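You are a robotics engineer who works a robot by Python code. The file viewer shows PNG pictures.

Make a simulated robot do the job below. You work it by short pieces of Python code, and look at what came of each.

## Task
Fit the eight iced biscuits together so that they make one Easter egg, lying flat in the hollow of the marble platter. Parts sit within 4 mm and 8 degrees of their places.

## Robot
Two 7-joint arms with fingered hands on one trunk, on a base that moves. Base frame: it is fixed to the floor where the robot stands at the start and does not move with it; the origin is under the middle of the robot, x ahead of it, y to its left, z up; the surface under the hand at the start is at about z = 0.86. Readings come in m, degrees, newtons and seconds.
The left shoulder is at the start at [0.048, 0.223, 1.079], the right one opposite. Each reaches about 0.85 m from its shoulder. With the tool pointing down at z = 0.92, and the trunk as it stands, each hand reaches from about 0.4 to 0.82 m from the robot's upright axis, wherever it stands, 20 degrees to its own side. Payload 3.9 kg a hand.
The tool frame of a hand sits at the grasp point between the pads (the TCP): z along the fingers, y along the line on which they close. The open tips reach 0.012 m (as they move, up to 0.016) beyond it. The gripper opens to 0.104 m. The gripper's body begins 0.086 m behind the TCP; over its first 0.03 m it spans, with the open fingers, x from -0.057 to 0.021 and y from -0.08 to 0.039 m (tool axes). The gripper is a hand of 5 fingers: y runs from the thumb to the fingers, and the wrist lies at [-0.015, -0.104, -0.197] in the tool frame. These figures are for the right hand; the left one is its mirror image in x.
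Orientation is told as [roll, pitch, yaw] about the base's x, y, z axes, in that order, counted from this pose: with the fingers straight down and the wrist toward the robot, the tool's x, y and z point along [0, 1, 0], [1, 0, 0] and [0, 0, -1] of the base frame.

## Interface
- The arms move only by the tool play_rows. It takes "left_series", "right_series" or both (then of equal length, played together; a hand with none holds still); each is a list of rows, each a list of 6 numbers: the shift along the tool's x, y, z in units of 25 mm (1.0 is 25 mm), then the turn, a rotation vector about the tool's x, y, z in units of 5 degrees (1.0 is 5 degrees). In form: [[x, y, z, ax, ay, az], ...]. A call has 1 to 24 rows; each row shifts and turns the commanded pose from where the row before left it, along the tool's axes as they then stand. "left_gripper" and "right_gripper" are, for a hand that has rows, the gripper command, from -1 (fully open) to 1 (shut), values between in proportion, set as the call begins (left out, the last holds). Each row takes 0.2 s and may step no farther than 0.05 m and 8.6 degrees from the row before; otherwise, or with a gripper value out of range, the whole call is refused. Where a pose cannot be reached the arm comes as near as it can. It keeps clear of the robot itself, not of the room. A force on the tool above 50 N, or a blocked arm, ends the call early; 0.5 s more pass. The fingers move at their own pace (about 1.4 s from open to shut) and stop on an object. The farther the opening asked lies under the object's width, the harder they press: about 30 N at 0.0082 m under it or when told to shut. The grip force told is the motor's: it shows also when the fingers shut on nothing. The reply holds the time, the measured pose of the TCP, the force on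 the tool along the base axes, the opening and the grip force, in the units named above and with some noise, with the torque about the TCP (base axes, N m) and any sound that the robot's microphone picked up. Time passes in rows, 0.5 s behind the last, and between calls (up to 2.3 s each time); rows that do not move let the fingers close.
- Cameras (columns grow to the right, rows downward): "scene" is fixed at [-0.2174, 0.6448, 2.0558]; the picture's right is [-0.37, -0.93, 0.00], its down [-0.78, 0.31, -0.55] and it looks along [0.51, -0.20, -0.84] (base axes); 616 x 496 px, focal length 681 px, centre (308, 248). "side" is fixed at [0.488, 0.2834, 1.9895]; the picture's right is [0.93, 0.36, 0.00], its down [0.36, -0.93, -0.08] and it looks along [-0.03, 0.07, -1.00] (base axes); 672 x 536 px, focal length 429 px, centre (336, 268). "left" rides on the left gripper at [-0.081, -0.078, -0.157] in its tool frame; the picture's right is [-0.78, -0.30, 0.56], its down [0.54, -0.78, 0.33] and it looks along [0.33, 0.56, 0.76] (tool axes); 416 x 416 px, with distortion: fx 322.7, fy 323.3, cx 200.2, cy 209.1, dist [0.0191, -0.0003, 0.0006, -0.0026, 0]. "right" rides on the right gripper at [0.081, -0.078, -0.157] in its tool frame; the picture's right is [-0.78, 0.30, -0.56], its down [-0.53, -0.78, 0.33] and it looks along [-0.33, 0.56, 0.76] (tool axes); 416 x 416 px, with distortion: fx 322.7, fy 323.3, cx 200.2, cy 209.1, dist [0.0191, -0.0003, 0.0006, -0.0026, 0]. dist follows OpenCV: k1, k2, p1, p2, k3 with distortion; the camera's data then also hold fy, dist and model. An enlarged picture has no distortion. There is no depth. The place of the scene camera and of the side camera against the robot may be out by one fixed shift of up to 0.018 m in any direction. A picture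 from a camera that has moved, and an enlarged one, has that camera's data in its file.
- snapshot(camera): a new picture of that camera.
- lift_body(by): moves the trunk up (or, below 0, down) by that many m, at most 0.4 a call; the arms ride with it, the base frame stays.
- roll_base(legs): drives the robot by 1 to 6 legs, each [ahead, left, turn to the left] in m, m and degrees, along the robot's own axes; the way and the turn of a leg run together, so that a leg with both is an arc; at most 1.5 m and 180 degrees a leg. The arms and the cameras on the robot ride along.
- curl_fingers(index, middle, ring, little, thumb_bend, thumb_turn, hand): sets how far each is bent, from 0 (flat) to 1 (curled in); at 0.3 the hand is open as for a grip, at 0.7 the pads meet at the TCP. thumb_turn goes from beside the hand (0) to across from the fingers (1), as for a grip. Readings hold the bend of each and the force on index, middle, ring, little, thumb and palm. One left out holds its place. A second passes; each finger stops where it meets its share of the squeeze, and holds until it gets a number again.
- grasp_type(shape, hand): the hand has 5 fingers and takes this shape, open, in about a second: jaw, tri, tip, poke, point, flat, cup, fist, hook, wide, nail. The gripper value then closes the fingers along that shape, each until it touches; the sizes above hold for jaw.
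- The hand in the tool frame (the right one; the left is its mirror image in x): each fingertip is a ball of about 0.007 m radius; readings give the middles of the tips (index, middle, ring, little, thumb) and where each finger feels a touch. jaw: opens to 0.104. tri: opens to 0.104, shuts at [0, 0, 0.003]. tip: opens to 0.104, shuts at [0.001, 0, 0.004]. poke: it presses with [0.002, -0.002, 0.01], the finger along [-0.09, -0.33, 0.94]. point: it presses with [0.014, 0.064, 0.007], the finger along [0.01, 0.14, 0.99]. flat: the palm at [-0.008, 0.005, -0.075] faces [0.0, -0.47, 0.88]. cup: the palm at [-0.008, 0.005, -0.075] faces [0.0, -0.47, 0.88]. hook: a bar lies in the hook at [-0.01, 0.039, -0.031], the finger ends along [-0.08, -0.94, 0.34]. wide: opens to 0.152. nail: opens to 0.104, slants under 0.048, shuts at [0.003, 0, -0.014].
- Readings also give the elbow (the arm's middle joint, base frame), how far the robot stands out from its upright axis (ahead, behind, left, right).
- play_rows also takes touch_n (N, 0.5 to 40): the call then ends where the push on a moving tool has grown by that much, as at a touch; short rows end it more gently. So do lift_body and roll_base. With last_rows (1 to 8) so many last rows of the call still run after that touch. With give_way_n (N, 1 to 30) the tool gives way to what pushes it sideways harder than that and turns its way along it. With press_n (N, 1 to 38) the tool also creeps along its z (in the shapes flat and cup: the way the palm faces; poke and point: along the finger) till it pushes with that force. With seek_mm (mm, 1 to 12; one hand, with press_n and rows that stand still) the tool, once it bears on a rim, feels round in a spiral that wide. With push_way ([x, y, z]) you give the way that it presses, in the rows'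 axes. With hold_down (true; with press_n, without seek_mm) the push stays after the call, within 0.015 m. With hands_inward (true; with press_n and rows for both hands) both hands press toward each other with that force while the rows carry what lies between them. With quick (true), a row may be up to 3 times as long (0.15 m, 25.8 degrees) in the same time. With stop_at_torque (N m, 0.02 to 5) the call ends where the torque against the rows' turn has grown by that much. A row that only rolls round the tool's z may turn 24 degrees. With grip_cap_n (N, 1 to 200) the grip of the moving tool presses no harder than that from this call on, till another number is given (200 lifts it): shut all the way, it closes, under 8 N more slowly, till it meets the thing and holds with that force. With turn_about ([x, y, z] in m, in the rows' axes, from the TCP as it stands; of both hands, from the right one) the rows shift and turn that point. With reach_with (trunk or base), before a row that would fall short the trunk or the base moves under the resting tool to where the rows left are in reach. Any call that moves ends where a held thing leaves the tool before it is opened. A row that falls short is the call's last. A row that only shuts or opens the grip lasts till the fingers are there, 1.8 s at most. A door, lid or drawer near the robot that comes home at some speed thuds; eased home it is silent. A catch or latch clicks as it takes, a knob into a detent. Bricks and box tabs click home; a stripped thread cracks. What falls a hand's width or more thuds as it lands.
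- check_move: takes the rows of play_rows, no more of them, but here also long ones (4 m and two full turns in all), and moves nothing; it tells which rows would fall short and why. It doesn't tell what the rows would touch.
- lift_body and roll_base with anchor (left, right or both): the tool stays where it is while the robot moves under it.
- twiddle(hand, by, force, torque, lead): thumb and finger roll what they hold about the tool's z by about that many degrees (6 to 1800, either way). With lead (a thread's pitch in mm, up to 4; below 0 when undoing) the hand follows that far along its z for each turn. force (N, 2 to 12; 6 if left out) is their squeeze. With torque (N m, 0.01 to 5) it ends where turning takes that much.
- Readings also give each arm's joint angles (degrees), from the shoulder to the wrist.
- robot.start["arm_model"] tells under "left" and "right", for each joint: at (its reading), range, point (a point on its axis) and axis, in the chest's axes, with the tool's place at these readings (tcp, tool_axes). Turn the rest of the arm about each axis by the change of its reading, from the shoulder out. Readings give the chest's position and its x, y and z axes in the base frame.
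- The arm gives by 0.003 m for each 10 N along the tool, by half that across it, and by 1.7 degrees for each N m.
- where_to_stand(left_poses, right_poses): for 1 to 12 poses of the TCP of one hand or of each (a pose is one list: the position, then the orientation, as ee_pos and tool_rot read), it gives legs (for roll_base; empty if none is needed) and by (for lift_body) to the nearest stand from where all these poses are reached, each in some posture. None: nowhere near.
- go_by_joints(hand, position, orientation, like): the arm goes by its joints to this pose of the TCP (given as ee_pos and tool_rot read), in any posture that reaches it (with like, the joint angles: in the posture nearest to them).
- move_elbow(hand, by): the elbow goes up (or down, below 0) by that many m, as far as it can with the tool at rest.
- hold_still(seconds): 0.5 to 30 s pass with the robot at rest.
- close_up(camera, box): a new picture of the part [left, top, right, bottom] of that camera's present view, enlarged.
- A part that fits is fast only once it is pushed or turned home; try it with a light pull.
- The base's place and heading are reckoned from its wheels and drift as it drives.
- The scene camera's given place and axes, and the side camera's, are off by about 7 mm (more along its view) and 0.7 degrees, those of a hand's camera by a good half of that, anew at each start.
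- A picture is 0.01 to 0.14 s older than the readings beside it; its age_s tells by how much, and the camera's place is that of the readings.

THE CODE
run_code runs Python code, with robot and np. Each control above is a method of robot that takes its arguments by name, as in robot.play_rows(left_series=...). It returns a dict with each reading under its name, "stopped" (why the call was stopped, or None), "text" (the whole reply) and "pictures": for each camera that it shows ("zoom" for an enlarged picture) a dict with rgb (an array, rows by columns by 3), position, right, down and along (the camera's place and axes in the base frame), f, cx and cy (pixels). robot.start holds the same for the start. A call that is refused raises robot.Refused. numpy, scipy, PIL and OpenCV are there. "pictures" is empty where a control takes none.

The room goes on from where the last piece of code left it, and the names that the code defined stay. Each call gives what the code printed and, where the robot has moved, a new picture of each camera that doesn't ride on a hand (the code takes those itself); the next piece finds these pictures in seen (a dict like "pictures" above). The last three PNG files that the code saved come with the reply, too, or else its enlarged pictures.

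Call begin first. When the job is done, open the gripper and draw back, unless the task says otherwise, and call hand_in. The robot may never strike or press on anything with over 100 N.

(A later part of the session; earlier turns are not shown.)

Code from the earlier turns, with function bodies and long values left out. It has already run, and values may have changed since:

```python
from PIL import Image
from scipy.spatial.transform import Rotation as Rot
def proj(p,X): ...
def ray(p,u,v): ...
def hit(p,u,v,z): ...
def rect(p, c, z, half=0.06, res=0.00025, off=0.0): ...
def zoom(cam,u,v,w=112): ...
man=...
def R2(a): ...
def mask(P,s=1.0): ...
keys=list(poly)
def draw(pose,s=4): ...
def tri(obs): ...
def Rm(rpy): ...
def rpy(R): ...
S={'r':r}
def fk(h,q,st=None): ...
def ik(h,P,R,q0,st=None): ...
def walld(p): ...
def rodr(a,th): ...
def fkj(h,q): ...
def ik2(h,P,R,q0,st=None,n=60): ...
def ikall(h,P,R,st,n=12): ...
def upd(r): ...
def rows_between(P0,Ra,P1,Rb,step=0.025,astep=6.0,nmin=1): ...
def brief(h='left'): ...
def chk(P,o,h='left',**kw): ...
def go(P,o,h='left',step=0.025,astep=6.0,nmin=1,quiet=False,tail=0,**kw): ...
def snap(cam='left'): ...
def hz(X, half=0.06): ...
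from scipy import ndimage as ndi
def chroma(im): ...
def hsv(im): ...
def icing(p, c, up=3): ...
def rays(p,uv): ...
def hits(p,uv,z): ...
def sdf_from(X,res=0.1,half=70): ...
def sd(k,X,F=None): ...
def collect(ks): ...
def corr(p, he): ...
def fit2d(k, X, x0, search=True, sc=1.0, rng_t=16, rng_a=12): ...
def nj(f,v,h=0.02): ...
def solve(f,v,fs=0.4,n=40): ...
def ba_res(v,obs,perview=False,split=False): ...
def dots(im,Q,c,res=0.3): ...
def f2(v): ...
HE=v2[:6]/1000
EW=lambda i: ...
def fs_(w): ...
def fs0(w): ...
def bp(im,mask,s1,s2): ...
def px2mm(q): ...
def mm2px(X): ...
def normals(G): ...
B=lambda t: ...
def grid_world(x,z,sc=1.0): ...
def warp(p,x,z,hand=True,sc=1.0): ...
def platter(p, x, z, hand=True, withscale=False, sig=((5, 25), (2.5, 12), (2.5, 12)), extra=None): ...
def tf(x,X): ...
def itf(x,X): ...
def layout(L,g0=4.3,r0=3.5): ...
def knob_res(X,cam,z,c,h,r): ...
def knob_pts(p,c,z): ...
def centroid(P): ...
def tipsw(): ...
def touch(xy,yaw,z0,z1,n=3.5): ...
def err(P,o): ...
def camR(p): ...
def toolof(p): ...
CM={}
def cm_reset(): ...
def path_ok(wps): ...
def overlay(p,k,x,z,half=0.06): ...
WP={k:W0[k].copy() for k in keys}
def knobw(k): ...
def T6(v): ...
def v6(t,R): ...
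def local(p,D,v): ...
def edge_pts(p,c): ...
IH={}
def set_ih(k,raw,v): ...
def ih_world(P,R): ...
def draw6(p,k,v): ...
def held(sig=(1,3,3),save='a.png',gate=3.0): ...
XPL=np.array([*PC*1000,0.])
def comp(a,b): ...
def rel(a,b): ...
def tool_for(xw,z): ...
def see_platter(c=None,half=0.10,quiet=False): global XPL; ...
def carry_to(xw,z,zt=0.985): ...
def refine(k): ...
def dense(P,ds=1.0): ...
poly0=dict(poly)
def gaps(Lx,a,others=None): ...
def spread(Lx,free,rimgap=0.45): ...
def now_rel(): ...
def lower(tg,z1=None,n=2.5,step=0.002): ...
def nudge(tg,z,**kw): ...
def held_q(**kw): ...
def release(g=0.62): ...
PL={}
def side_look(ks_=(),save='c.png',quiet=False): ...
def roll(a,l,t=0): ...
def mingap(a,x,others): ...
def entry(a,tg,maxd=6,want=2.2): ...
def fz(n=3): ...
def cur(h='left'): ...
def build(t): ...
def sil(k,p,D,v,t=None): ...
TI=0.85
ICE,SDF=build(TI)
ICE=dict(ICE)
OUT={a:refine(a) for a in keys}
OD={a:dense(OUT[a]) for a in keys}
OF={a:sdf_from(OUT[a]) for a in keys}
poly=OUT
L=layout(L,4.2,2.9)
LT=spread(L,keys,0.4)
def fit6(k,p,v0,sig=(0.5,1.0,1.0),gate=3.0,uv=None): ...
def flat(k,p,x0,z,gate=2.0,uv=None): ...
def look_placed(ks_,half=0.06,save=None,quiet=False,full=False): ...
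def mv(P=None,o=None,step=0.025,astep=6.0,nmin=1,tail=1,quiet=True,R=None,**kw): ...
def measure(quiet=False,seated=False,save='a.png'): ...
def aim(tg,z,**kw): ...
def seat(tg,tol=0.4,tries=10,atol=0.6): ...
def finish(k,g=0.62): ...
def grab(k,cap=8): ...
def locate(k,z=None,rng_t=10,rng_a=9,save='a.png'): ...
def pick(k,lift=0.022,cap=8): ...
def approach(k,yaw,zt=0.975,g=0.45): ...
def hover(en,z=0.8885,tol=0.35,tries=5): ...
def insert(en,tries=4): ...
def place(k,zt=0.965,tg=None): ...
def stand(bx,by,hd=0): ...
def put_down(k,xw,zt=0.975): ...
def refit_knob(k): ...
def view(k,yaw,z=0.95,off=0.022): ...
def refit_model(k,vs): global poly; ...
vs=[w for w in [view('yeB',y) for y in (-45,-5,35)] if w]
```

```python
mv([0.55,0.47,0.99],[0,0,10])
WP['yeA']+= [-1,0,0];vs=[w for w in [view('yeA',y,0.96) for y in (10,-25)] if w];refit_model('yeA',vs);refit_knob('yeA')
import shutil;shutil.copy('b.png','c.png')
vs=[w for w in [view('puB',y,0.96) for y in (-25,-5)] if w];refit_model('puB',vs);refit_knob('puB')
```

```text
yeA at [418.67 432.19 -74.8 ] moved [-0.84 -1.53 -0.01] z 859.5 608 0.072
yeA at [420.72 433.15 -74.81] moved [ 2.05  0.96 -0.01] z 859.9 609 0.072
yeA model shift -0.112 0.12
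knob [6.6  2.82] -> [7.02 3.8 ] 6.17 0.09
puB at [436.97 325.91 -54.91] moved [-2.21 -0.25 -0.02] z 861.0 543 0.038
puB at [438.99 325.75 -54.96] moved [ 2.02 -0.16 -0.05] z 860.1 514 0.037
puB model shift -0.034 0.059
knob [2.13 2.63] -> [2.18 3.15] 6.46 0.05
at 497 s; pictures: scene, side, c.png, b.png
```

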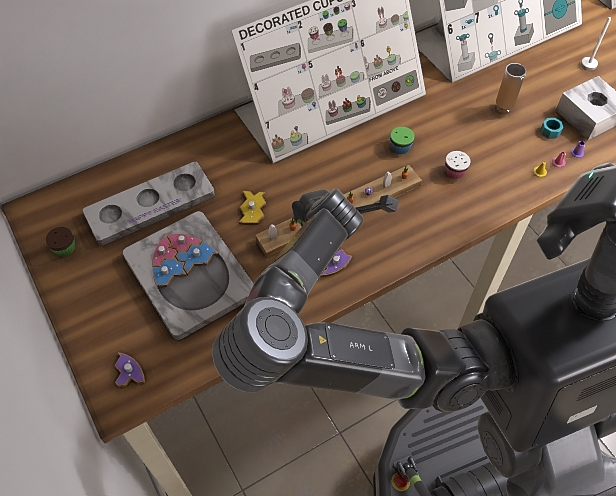

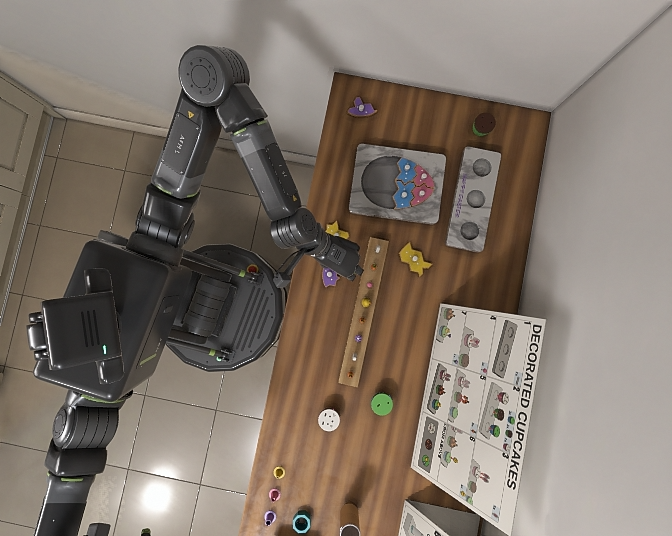

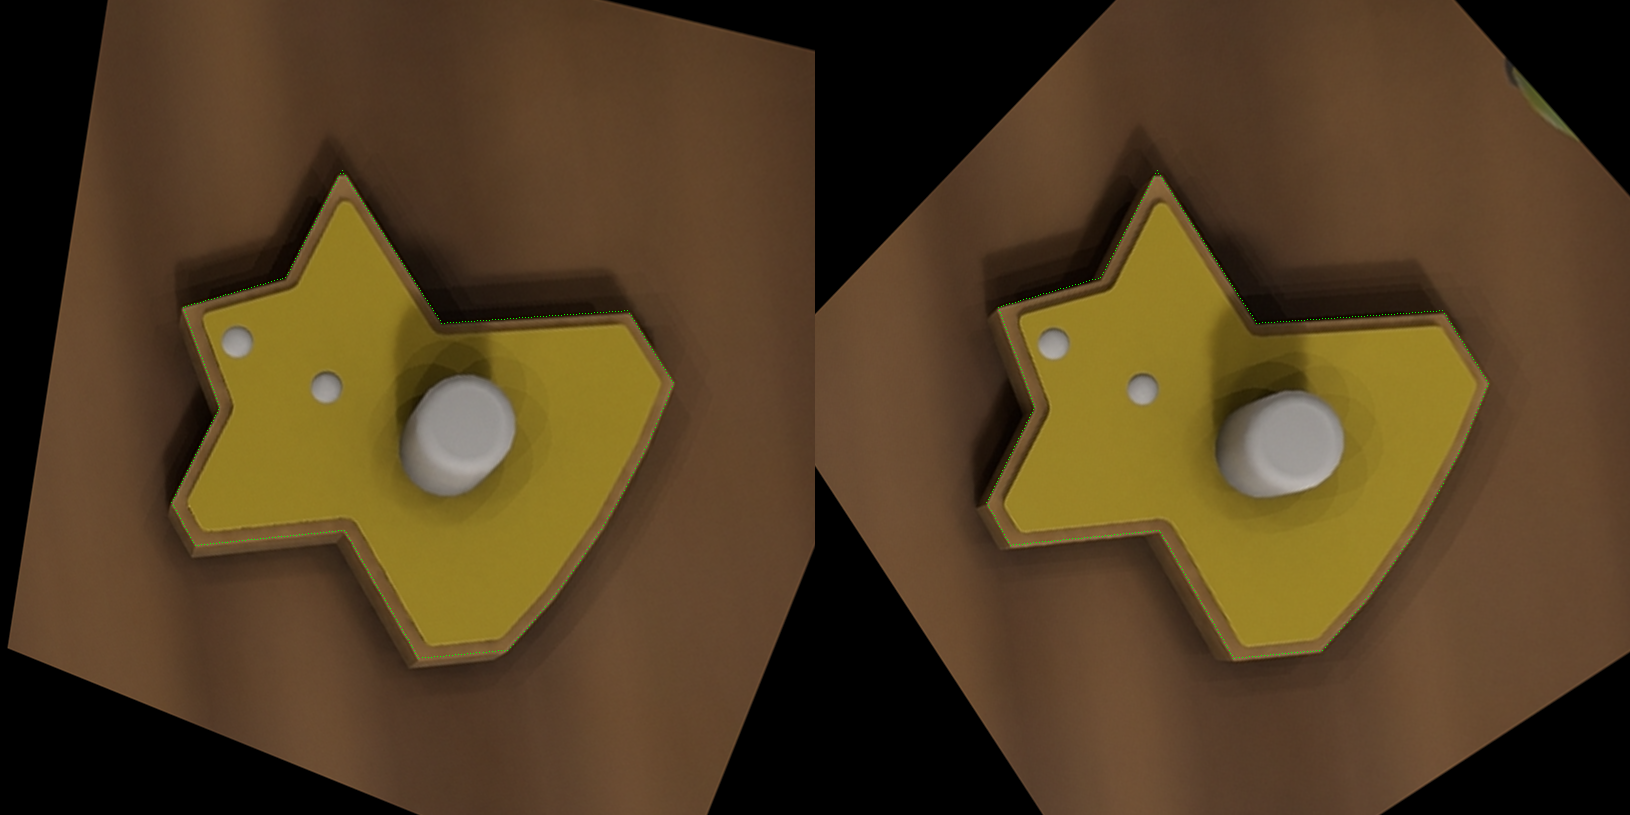

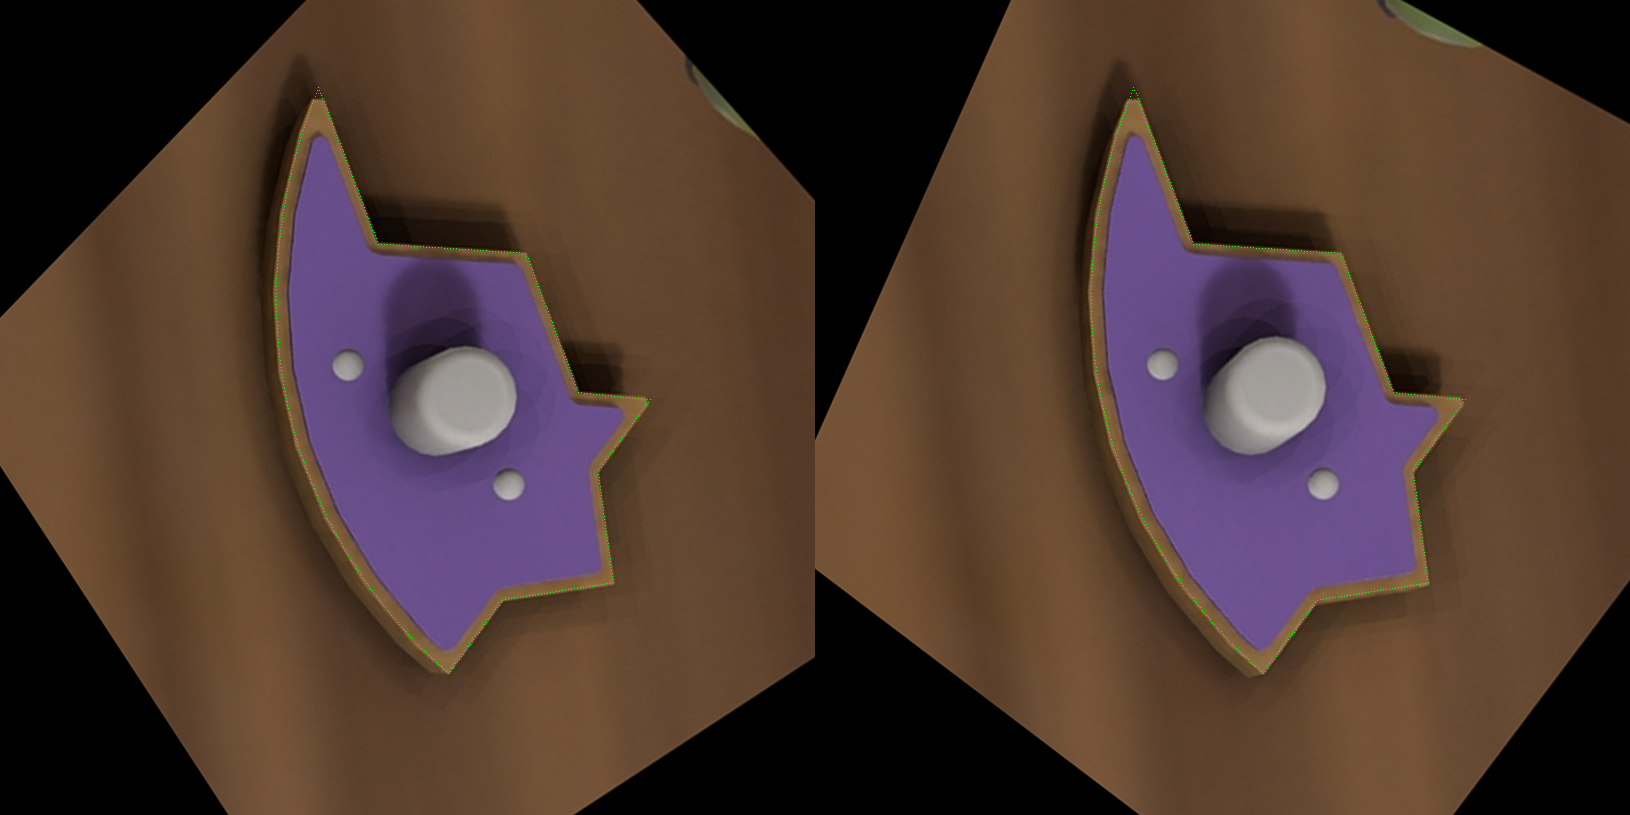

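```python
P_=OUT['puB'];nv=len(man['puB'][0]);tip=P_[nv-1];a_=P_[nv-2];b_=P_[nv]
u1=(a_-tip)/np.linalg.norm(a_-tip);u2=(b_-tip)/np.linalg.norm(b_-tip)
OUT['puB']=np.vstack([P_[:nv-1],tip+1.6*u1,tip+min(1.6,0.9*np.linalg.norm(b_-tip))*u2,P_[nv:]]);OD['puB']=dense(OUT['puB']);OF['puB']=sdf_from(OUT['puB'])
L=layout(L,4.2,2.9)
LT=spread({**LT,**PL},[a for a in keys if a not in PL],0.4)
for a in keys:print(a,(LT[a]-L[a]).round(2),gaps(LT,a))
k='yeB'
mv([0.47,0.37,1.0]);
if approach(k,36,zt=1.0):
    if pick(k) is not None:
        for i in range(2):upd(robot.hold_still(seconds=2));held(sig=(2,4,4))
```

```text
gap 4.2244014891169055 rim 3.077766440064544 res [0.09585001 0.27859232]
gap 4.249283418834598 rim 3.025365871830283 res [0.08998354 0.27579005]
gap 4.27074672109434 rim 2.958544752146902 res [0.07803392 0.27018403]
gap 4.272628567285055 rim 2.9441759396724323 res [0.07289293 0.27526401]
puA [-0.68 -0.71  0.2 ] {'rim': 0.35, 'yeA': 1.39, 'puB': 1.26, 'yeB': 1.06}
blA [ 0.6  -0.73  0.32] {'rim': 0.42, 'blB': 2.14, 'piA': 2.18, 'piB': 1.46, 'yeA': 1.57, 'yeB': 1.08}
blB [-0.03  1.02  0.4 ] {'rim': 0.0, 'blA': 2.14, 'piA': 0.91, 'yeB': 1.44}
piA [0.42 0.93 0.18] {'rim': 0.12, 'blA': 2.18, 'blB': 0.91, 'piB': 1.45}
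piB [1.29 0.15 0.74] {'rim': -0.17, 'blA': 1.46, 'piA': 1.45}
yeA [-0.03 -0.78 -0.22] {'rim': 0.36, 'puA': 1.39, 'blA': 1.57, 'yeB': 1.29}
puB [-1.21 -0.11  0.57] {'rim': 0.36, 'puA': 1.26, 'yeB': 1.23}
yeB [-0.66  0.05  0.15] {'rim': 0.68, 'puA': 1.06, 'blA': 1.08, 'blB': 1.44, 'yeA': 1.29, 'puB': 1.23}
pos [0.6342, 0.4416, 0.9281] rot [0.1, 0.0, 36.1] F [0.0, 0.6, -0.3] w 0.0285 gf 0.1 q [-41.2, 137.4, 35.0, 91.7, 80.6, -57.2, 83.2] elb [0.2846, 0.5096, 1.2284] stop None
yeB at [636.26 438.79 -80.7 ] moved [ 1.29 -1.28 -0.11] z 860.1 655 0.054
at knob, err [0.5 0.5 1.2] None
grip 0.0041 5.5 [2.5, 4.2, 0.0, 0.0, 5.1, 0.0] [-0.02, 0.01, 0.16]
shift in grip [0.2  1.8  3.61]
held [636.54 440.6  -76.75 881.06  -1.76   0.63] change [-0.02 -0.1   0.22 -0.21 -0.86  0.12] {'n': 656, 'of': 675, 'res': 0.066, 'off': -0.1, 'sd': array([0.02, 0.08, 0.05, 0.14, 0.11, 0.1 ])}
[2.4, 4.3, 0.1, 0.0, 5.1, 0.0] None
held [636.44 440.79 -78.06 880.88  -1.8    0.59] change [-0.13  0.11 -1.32 -0.08 -0.03 -0.03] {'n': 657, 'of': 682, 'res': 0.066, 'off': -0.1, 'sd': array([0.02, 0.08, 0.05, 0.14, 0.1 , 0.1 ])}
held [636.39 441.31 -75.4  880.99  -0.67   0.32] change [-0.05  0.53  2.66  0.12  1.13 -0.27] {'n': 650, 'of': 673, 'res': 0.054, 'off': -0.08, 'sd': array([0.02, 0.08, 0.05, 0.13, 0.11, 0.1 ])}
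at 514 s; pictures: scene, side, a.png
```

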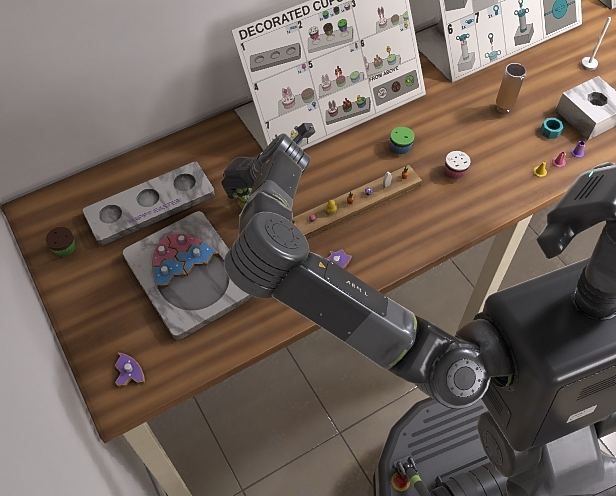

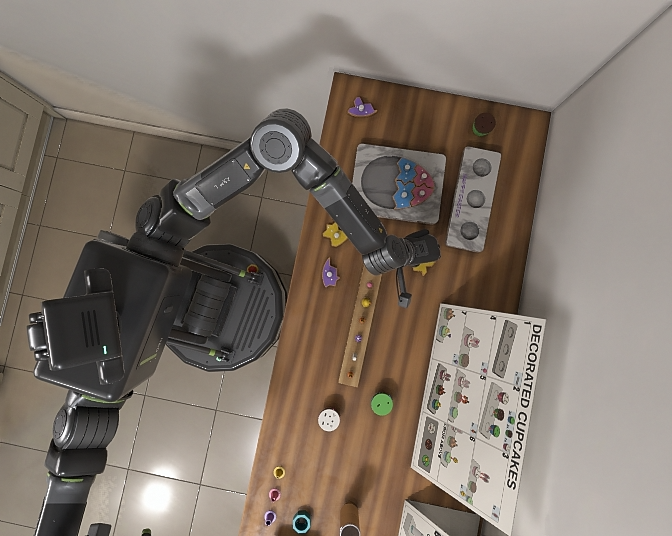

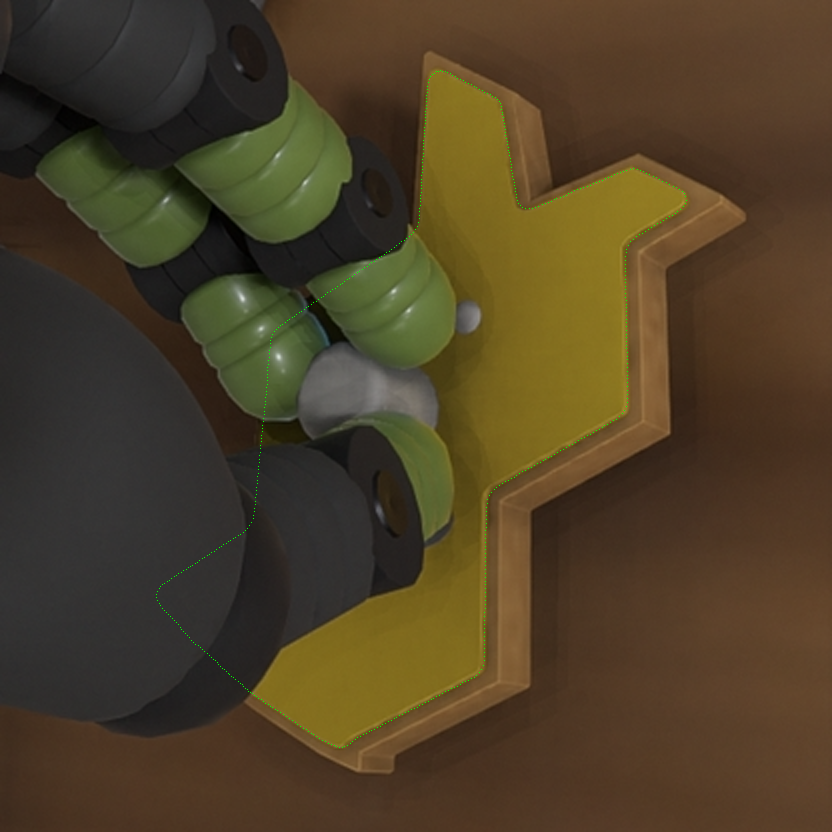

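```python
def settle(n=6):
    for i in range(n):
        R_=IH['R'].copy();upd(robot.hold_still(seconds=2));held_q(sig=(2,4,4));d=np.degrees(np.linalg.norm(Rot.from_matrix(IH['R']@R_.T).as_rotvec()))
        print('settle',round(d,2),S['r']['left_gripper_force'],S['r']['left_finger forces'])
        if d<0.3 and i>0:return
settle()
en=entry(k,LT[k])
if carry_to(comp(XPL,en),0.905,zt=0.975):
    held(sig=(2,4,4),gate=4);measure();hover(en)
```

```text
settle 1.79 5.5 [1.1, 4.8, 0.0, 0.0, 5.3, 0.0]
settle 0.42 7.8 [1.9, 6.6, 0.0, 0.0, 7.0, 0.0]
settle 0.27 8.2 [2.0, 6.5, 0.0, 0.1, 7.0, 0.0]
entry [-1.68 -2.65  0.03] gap 2.2 on the way [np.float32(1.71), np.float32(1.18), np.float32(0.68)]
pos [0.495, 0.6306, 0.931] rot [0.6, -1.0, -19.5] F [0.1, 0.1, -0.1] w 0.0058 gf 5.5 q [-21.8, 90.0, 37.7, 83.6, 106.1, -64.2, -29.3] elb [0.1011, 0.6227, 1.0836] stop None
held [ 494.23  634.2  -131.    906.11    2.52    1.57] change [-0.57  0.64  1.34  0.44  2.57  1.59] {'n': 641, 'of': 649, 'res': 0.081, 'off': -0.1, 'sd': array([0.08, 0.04, 0.06, 0.13, 0.11, 0.11])}
  held vs aim [-1.24  1.46  1.45] z 905.4 tilt [2.5 1.5] {'rim': -1.09, 'blB': 1.74, 'blA': -0.29} F [0.1, 0.1, -0.1]
hover err [-0.1 -0.8 -0.2] z 888.5 tilt [-0.2 -0.2] {'rim': 2.84, 'blB': 1.9, 'blA': 3.05}
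hover err [ 0.24 -1.08  0.04] z 888.1 tilt [ 0.1 -0. ] {'rim': 3.27, 'blB': 1.67, 'blA': 2.54}
hover err [0.24 0.35 0.08] z 887.9 tilt [ 0.1 -0.1] {'rim': 2.01, 'blB': 2.16, 'blA': 2.98}
hover err [-0.25  0.06  0.05] z 889.0 tilt [ 0.1 -0. ] {'rim': 2.04, 'blB': 2.52, 'blA': 3.36}
at 531 s; pictures: scene, side, a.png
```

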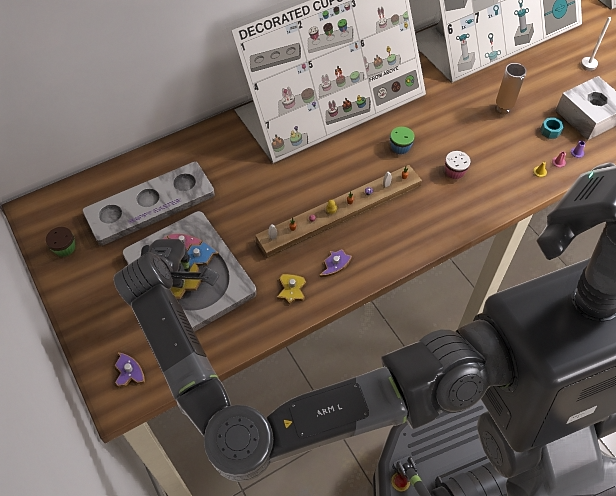

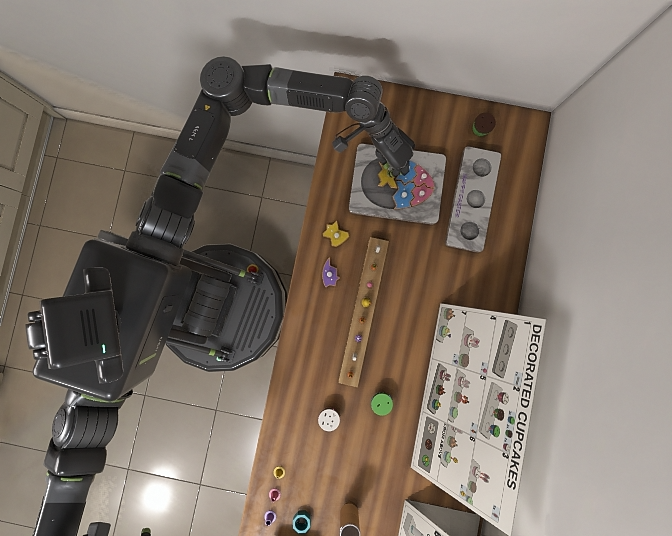

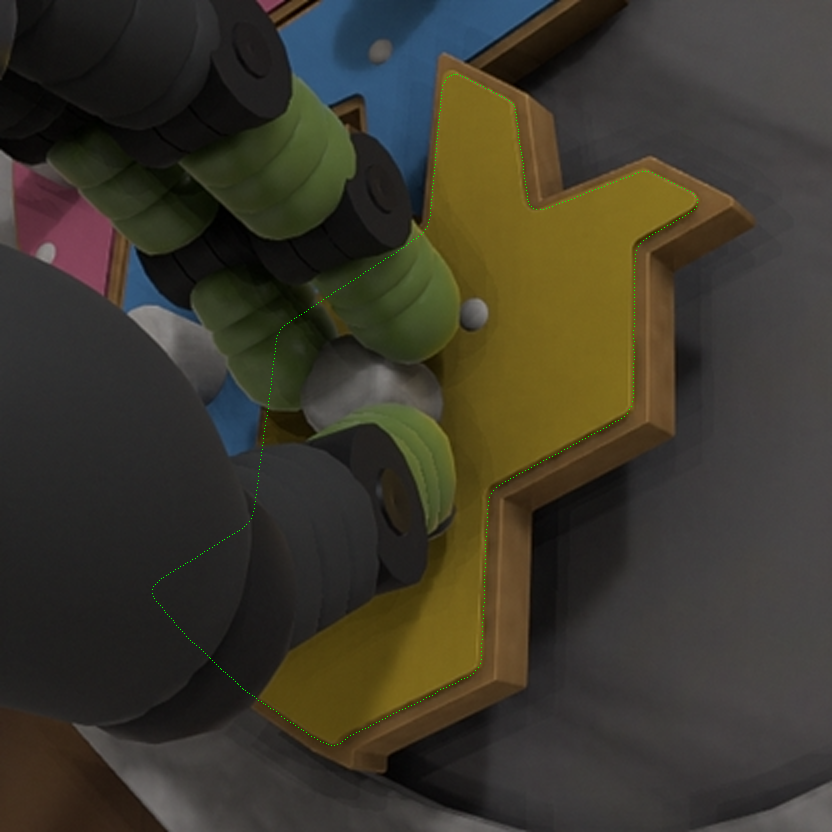

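```python
if insert(en):
    seat(LT[k]+[0.55,0.2,0],tol=0.45,tries=7,atol=0.5)
```

```text
lowered free err [-0.25  0.48  0.02] z 876.1 tilt [ 0.1 -0. ] {'rim': 1.67, 'blB': 2.61, 'blA': 3.5}
0 err [-2.63 -2.73 -0.6 ] z 875.9 tilt [ 0.3 -0.5] F [-0.1  0.1  0.2]
1 err [-0.48 -1.01  1.36] z 875.4 tilt [0.2 0.6] F [ 0.  -0.2  0.4]
2 err [ 0.39 -0.04 -0.23] z 875.5 tilt [0.2 0.6] F [0.6 0.4 0.2]
3 err [ 0.24 -0.06  0.12] z 875.4 tilt [0.3 0.4] F [0.2 0.1 1.2]
at 539 s; pictures: scene, side, a.png
```

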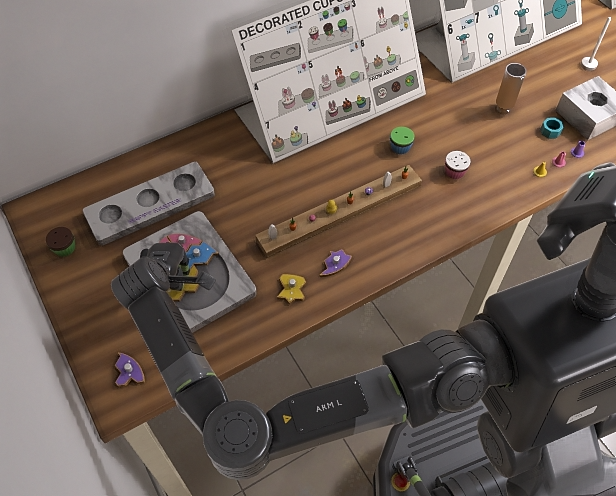

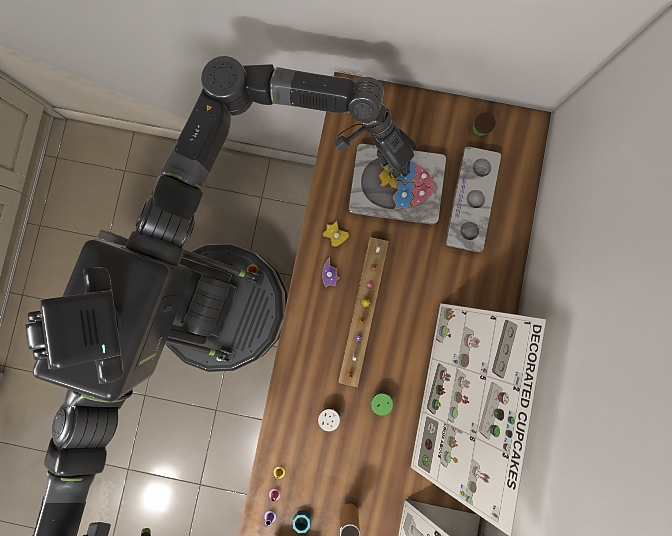

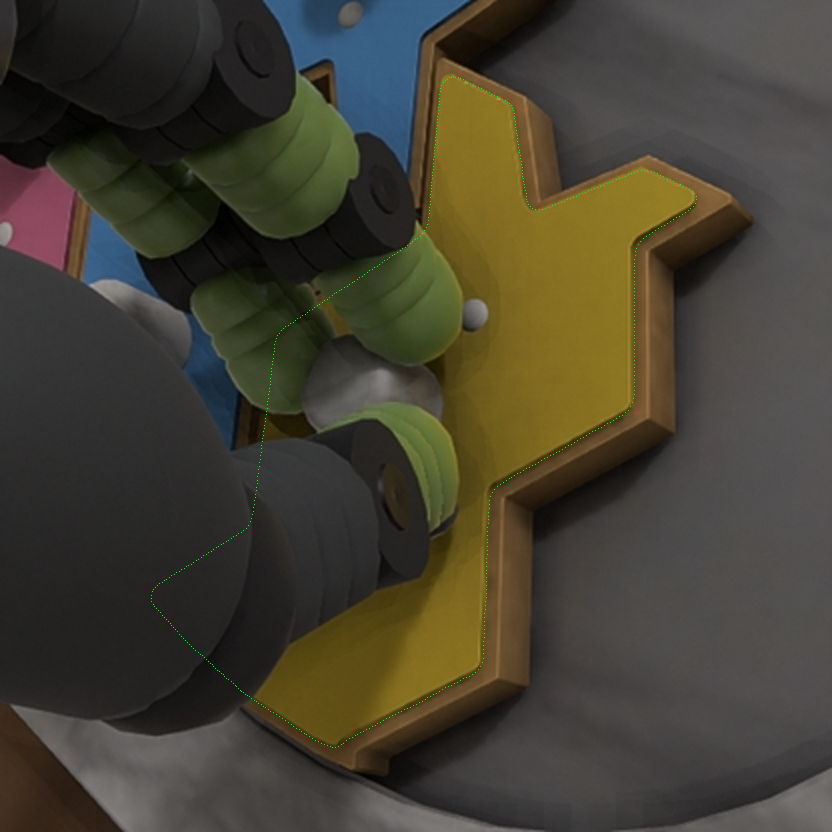

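```python
finish(k)
k='yeA'
if approach(k,28,zt=0.97):
    o_=side_look(list(PL));PL.update(o_)
    if pick(k) is not None:settle()
```

```text
open 0.0206 [0.1, 0.0, 0.0, 0.0, 0.0, 0.1]
platter [523.51 609.99   0.09] z 872.76 {'n': 97347, 'cc': 0.995, 'sc': np.float64(0.9989)}
piB placed [ 68.23 -10.63 -29.82] vs aim [ 0.   -0.07 -0.08] moved [ 0.   -0.07 -0.08] n 218 0.034
piA not seen well
blB placed [ 11.63  42.25 -65.37] vs aim [ 0.25 -0.08 -0.12] moved [ 0.25 -0.08 -0.12] n 203 0.028
blA placed [ 26.51 -24.11 -27.34] vs aim [ 0.07  0.04 -0.17] moved [ 0.07  0.04 -0.17] n 610 0.038
yeB placed [ -26.77   23.62 -133.1 ] vs aim [ 0.29  0.83 -0.54] moved [-0.5   0.69 -0.66] n 686 0.074
pos [0.4238, 0.4269, 0.9307] rot [-0.1, 0.0, 28.3] F [-0.2, -0.3, -0.3] w 0.0284 gf 0.1 q [-23.1, 97.9, 39.7, 138.1, 64.5, -85.0, 81.9] elb [0.1274, 0.6177, 1.1212] stop None
yeA at [419.51 431.44 -74.68] moved [-1.21 -1.7   0.13] z 860.2 479 0.04
platter by side [ 0.04 -0.    0.  ] {'n': 184832, 'cc': 0.963, 'sc': 1.0}
piB side [ 68.24 -10.55 -29.74] vs aim [0.01 0.   0.  ] vs hand [0.01 0.08 0.08] n 354 [0.08 0.15]
piA side [ 59.79  38.97 -92.32] vs aim [ 0.01  0.01 -0.01] vs hand [ 0.01  0.01 -0.01] n 362 [0.14 0.23]
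blB side [ 11.5   42.3  -65.33] vs aim [ 0.11 -0.03 -0.08] vs hand [-0.13  0.05  0.04] n 407 [0.09 0.17]
blA side [ 26.49 -24.12 -27.24] vs aim [ 0.05  0.02 -0.07] vs hand [-0.02 -0.01  0.1 ] n 490 [0.07 0.16]
yeB side [ -26.78   23.51 -133.06] vs aim [ 0.28  0.73 -0.5 ] vs hand [-0.01 -0.1   0.04] n 570 [0.13 0.26]
at knob, err [ 0.5  0.1 -1.5] None
grip 0.0045 5.3 [3.1, 2.9, 0.1, 0.0, 5.0, 0.1] [-0.14, 0.14, 0.22]
shift in grip [0.56 0.6  1.36]
held [421.42 435.26 -74.41 884.2    0.99   0.13] change [ 0.19  0.32 -1.32 -0.44 -0.74 -0.22] {'n': 398, 'of': 411, 'res': 0.058, 'off': -0.09, 'sd': array([0.05, 0.16, 0.1 , 0.29, 0.25, 0.26])}
[2.7, 3.2, 0.0, 0.1, 4.7, 0.1] None
settle 0.12 5.1 [2.7, 3.3, 0.1, 0.0, 4.9, 0.1]
settle 0.08 5.1 [2.7, 3.3, 0.1, 0.1, 4.8, 0.1]
at 561 s; pictures: scene, side, b.png, c.png, a.png
```

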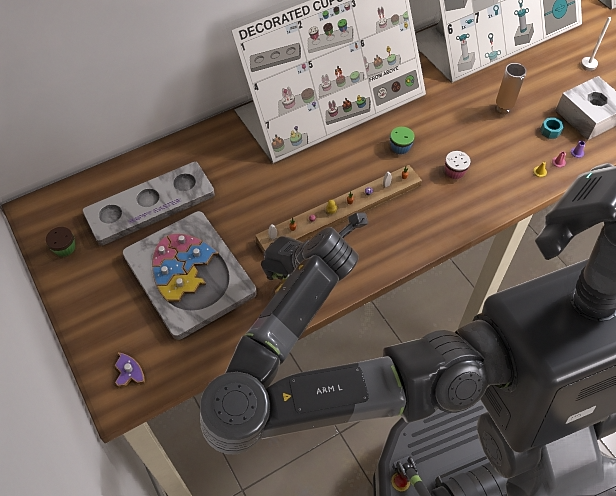

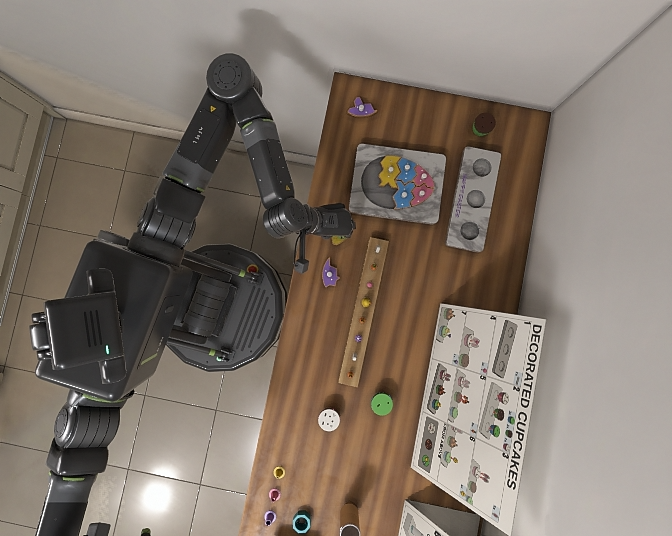

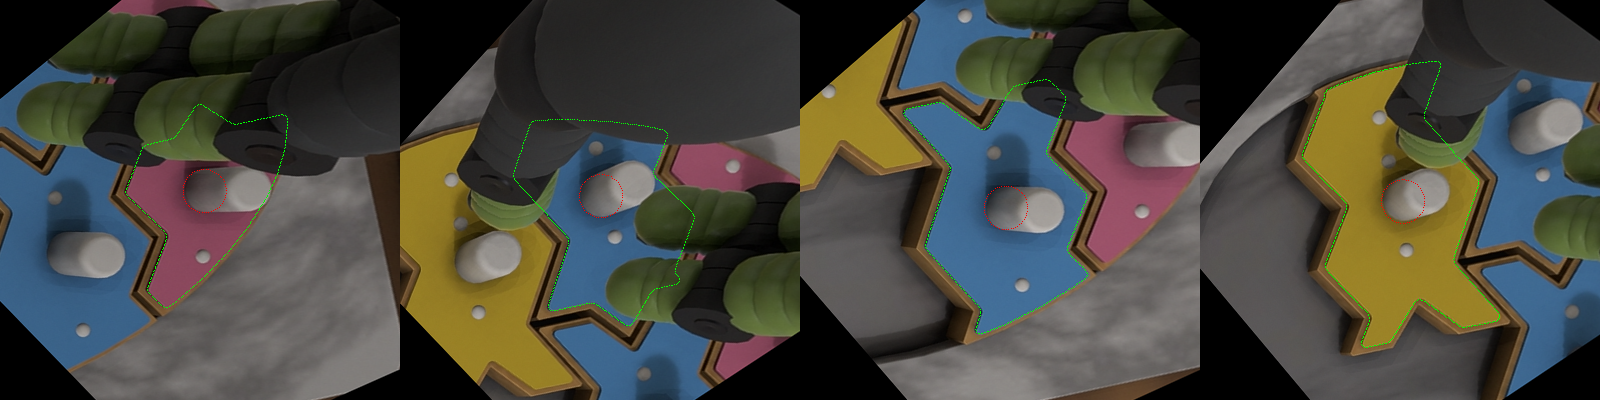

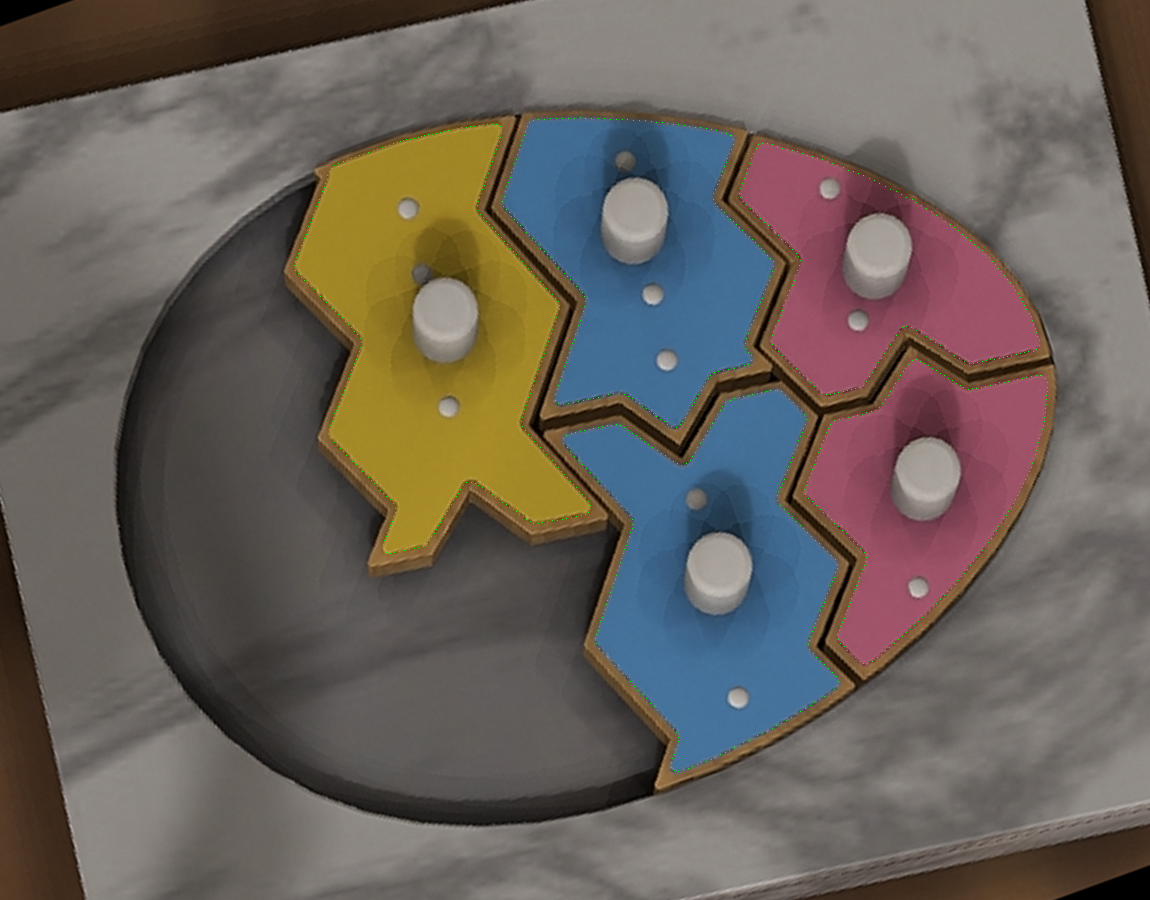

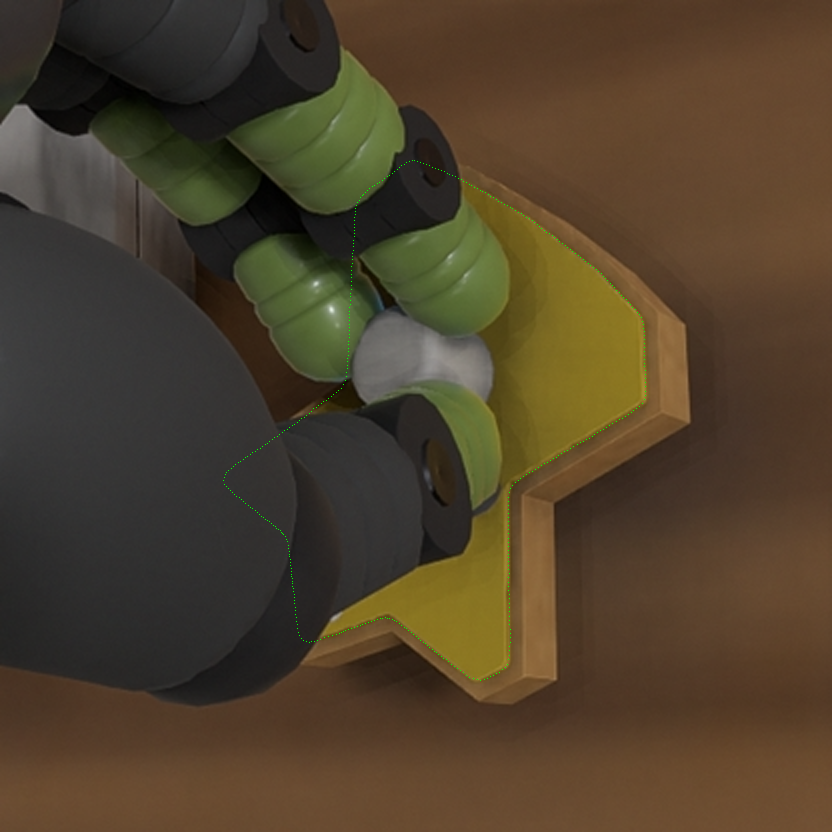

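```python
LT=spread({**LT,**PL},[a for a in keys if a not in PL],0.4)
for a in ['yeA','puA','puB']:print(a,(LT[a]-L[a]).round(2),gaps(LT,a))
en=entry(k,LT[k])
if carry_to(comp(XPL,en),0.905,zt=0.96):
    held(sig=(2,4,4),gate=4);measure()
    if hover(en) and insert(en):
        seat(LT[k]+[0.6,0,0],tol=0.45,tries=7,atol=0.6)
```

```text
yeA [-0.15 -0.69 -0.5 ] {'rim': 0.51, 'puA': 1.49, 'blA': 1.69, 'yeB': 1.68}
puA [-0.94 -0.3  -0.13] {'rim': 0.34, 'yeA': 1.49, 'puB': 1.35, 'yeB': 0.97}
puB [-1.    0.4  -0.01] {'rim': 0.36, 'puA': 1.35, 'yeB': 1.27}
entry [-0.46  0.83  0.04] gap 1.25 on the way [np.float32(1.0), np.float32(0.77), np.float32(0.51)]
pos [0.5079, 0.558, 0.9286] rot [-0.8, 0.1, -23.6] F [-0.4, 0.4, -1.6] w 0.0049 gf 8.2 q [-22.0, 95.3, 34.2, 92.0, 108.6, -59.9, -22.1] elb [0.1197, 0.6171, 1.1044] stop None
held [ 512.06  568.4  -126.14  904.49   -0.46   -1.11] change [-0.2   0.14  0.2   0.17 -0.46 -0.72] {'n': 386, 'of': 708, 'res': 0.064, 'off': 0.01, 'sd': array([0.15, 0.07, 0.1 , 0.31, 0.26, 0.42])}
  held vs aim [-0.56  1.29  0.32] z 904.4 tilt [-0.5 -0.9] {'rim': 1.63, 'blA': 1.27, 'yeB': 0.95} F [-0.4, 0.4, -1.6]
hover err [-0.24 -0.01  0.32] z 887.6 tilt [0.  0.3] {'rim': 1.14, 'blA': 1.67, 'yeB': 1.14}
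lowered free err [-0.63 -0.62 -0.97] z 877.2 tilt [0.9 1. ] {'rim': 0.78, 'blA': 2.31, 'yeB': 1.48}
0 err [-1.69  0.21 -0.78] z 877.1 tilt [1.  1.2] F [-0.3  0.   0.6]
1 err [ 0.57  0.92 -0.73] z 876.9 tilt [0.6 0.1] F [-0.2  0.2 -0.1]
2 err [-0.63  0.3   0.02] z 876.6 tilt [1.1 0.9] F [ 0.1  0.7 -0.1]
3 err [-0.67  0.23  0.63] z 875.9 tilt [ 1.1 -1.2] F [0.1 1.2 1. ]
4 err [0.39 0.52 0.71] z 876.1 tilt [ 1.5 -1.1] F [-1.7  0.8  1.9]
5 err [-0.03  0.84 -0.28] z 876.7 tilt [ 1.2 -1. ] F [ 0.2 -0.2  0.4]
6 err [-0.07  0.18  1.17] z 876.8 tilt [ 1.7 -0.5] F [-1.3  2.4  1.3]
7 err [0.24 0.69 0.33] z 877.1 tilt [ 1.7 -1.4] F [-0.3 -0.3  1.2]
at 581 s; pictures: scene, side, a.png
```

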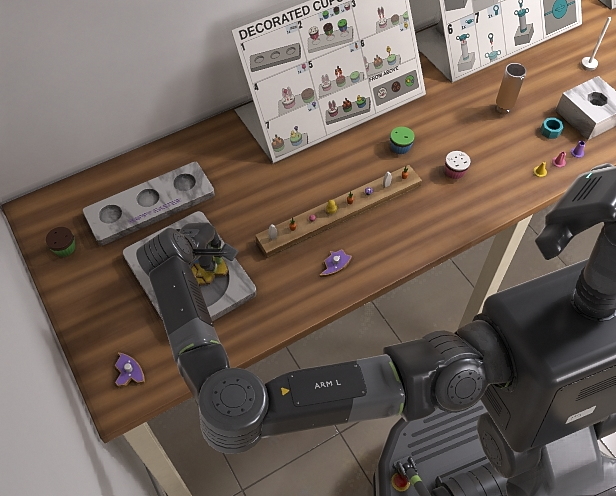

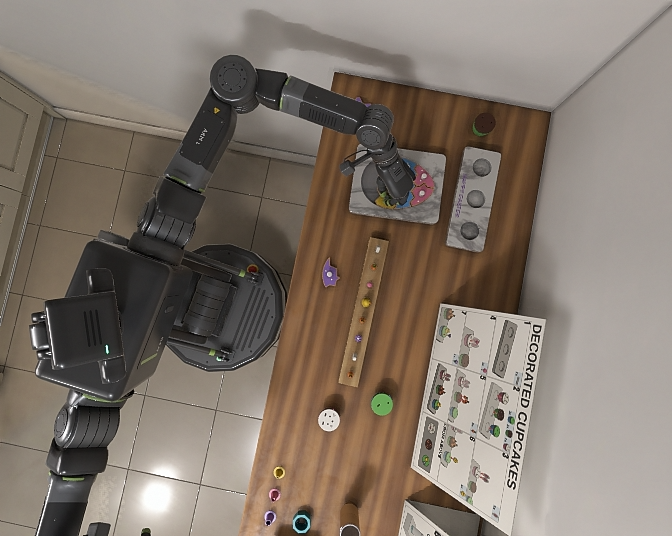

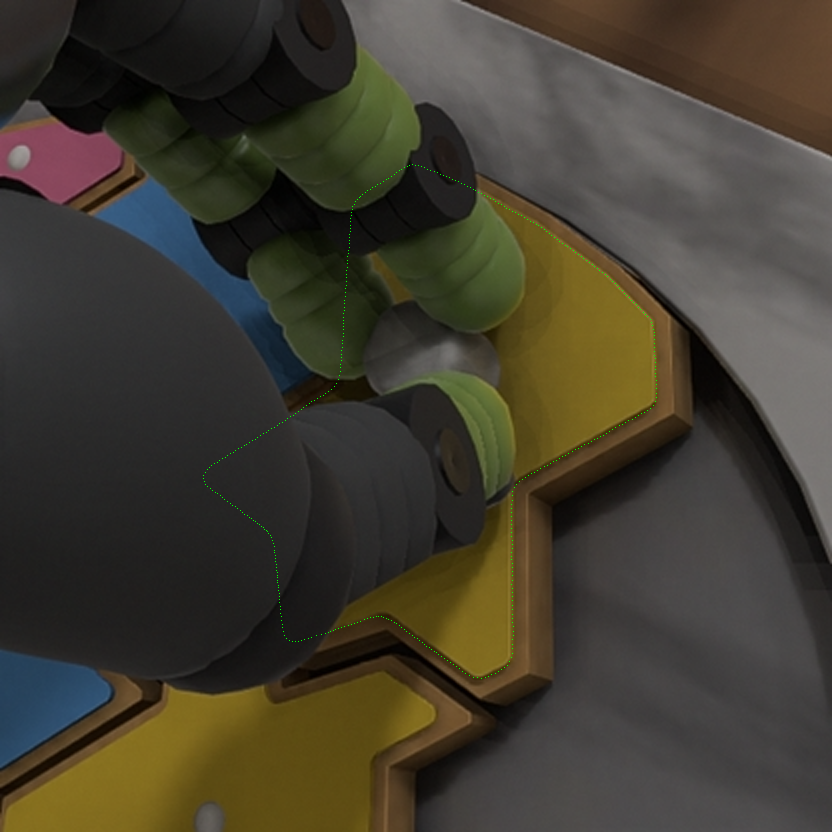

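```python
finish(k)
mv([0.53,0.60,0.96],[0,0,-15]);see_platter();look_placed(['yeA','yeB'],full=True)
mv([0.46,0.40,0.98],[0,0,0],left_gripper=0.45)
o_=side_look(list(PL));PL.update(o_)
LT=spread({**LT,**PL},[a for a in keys if a not in PL],0.4)
for a in keys:print(a,(LT[a]-L[a]).round(2),gaps(LT,a))
```

```text
open 0.0188 [0.0, 0.0, 0.0, 0.1, 0.1, 0.1]
platter [522.52 608.65   0.02] z 872.88 {'n': 40150, 'cc': 0.996, 'sc': np.float64(0.9995)}
piB not seen well
piA not seen well
blB placed [ 11.39  42.22 -65.32] vs aim [-0.11 -0.07  0.01] moved [-0.11 -0.07  0.01] n 409 0.041
blA placed [ 26.41 -24.07 -27.09] vs aim [-0.07  0.05  0.15] moved [-0.07  0.05  0.15] n 132 0.026
yeB placed [ -26.92   23.43 -133.06] vs aim [-0.14 -0.08 -0.  ] moved [-0.14 -0.08 -0.  ] n 531 0.105
yeA placed [ -11.12  -42.21 -126.93] vs aim [ 0.6   0.47 -0.49] moved [-0.24 -0.22 -0.82] n 501 0.08
platter [524.02 611.32   0.13] z 874.04 {'n': 64267, 'cc': 0.984, 'sc': np.float64(1.0043)}
yeA placed [ -11.06  -42.17 -126.96] vs aim [ 0.66  0.51 -0.52] moved [ 0.06  0.04 -0.03] n 666 0.086
    free fit: z 877.07 tilt [-0.14  0.37] {'n': 666, 'of': 1137, 'res': 0.079, 'off': -0.07, 'sd': array([0.08, 0.03, 0.05, 0.26, 0.18, 0.19])}
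yeB placed [ -26.88   23.6  -133.08] vs aim [-0.1   0.08 -0.02] moved [ 0.04  0.17 -0.02] n 884 0.075
    free fit: z 875.28 tilt [0.15 0.57] {'n': 884, 'of': 1282, 'res': 0.07, 'off': 0.01, 'sd': array([0.06, 0.08, 0.03, 0.21, 0.1 , 0.11])}
platter by side [ 0.05  0.   -0.  ] {'n': 184749, 'cc': 0.967, 'sc': 1.0}
piB side [ 68.23 -10.56 -29.74] vs aim [-0.01 -0.   -0.  ] vs hand [-0.01 -0.   -0.  ] n 355 [0.09 0.15]
piA side [ 59.78  38.96 -92.3 ] vs aim [-0.01 -0.01  0.02] vs hand [-0.01 -0.01  0.02] n 363 [0.13 0.23]
blB side [ 11.49  42.29 -65.33] vs aim [-0.01 -0.01  0.  ] vs hand [ 0.1   0.07 -0.01] n 407 [0.09 0.17]
blA side [ 26.48 -24.12 -27.24] vs aim [-0. -0.  0.] vs hand [ 0.07 -0.05 -0.15] n 489 [0.07 0.16]
yeB side [ -26.94   23.41 -133.  ] vs aim [-0.15 -0.1   0.06] vs hand [-0.05 -0.19  0.09] n 615 [0.14 0.33]
yeA side [ -11.07  -42.31 -126.89] vs aim [ 0.65  0.36 -0.45] vs hand [-0.01 -0.14  0.07] n 512 [0.2  0.38]
puA [-0.82 -0.33  0.23] {'rim': 0.35, 'yeA': 1.76, 'puB': 1.46, 'yeB': 0.94}
blA [ 0.65 -0.71  0.25] {'rim': 0.43, 'blB': 2.1, 'piA': 2.12, 'piB': 1.4, 'yeA': 0.97, 'yeB': 0.88}
blB [0.08 0.99 0.32] {'rim': 0.03, 'blA': 2.1, 'piA': 0.9, 'yeB': 1.3}
piA [0.42 0.93 0.2 ] {'rim': 0.11, 'blA': 2.12, 'blB': 0.9, 'piB': 1.45}
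piB [1.29 0.15 0.74] {'rim': -0.17, 'blA': 1.4, 'piA': 1.45}
yeA [ 0.5  -0.32 -0.95] {'rim': 0.58, 'puA': 1.76, 'blA': 0.97, 'yeB': 0.68}
puB [-1.04  0.31  0.1 ] {'rim': 0.35, 'puA': 1.46, 'yeB': 1.19}
yeB [-0.53  0.67 -0.28] {'rim': 0.15, 'puA': 0.94, 'blA': 0.88, 'blB': 1.3, 'yeA': 0.68, 'puB': 1.19}
at 590 s; pictures: scene, side, b.png, c.png
```

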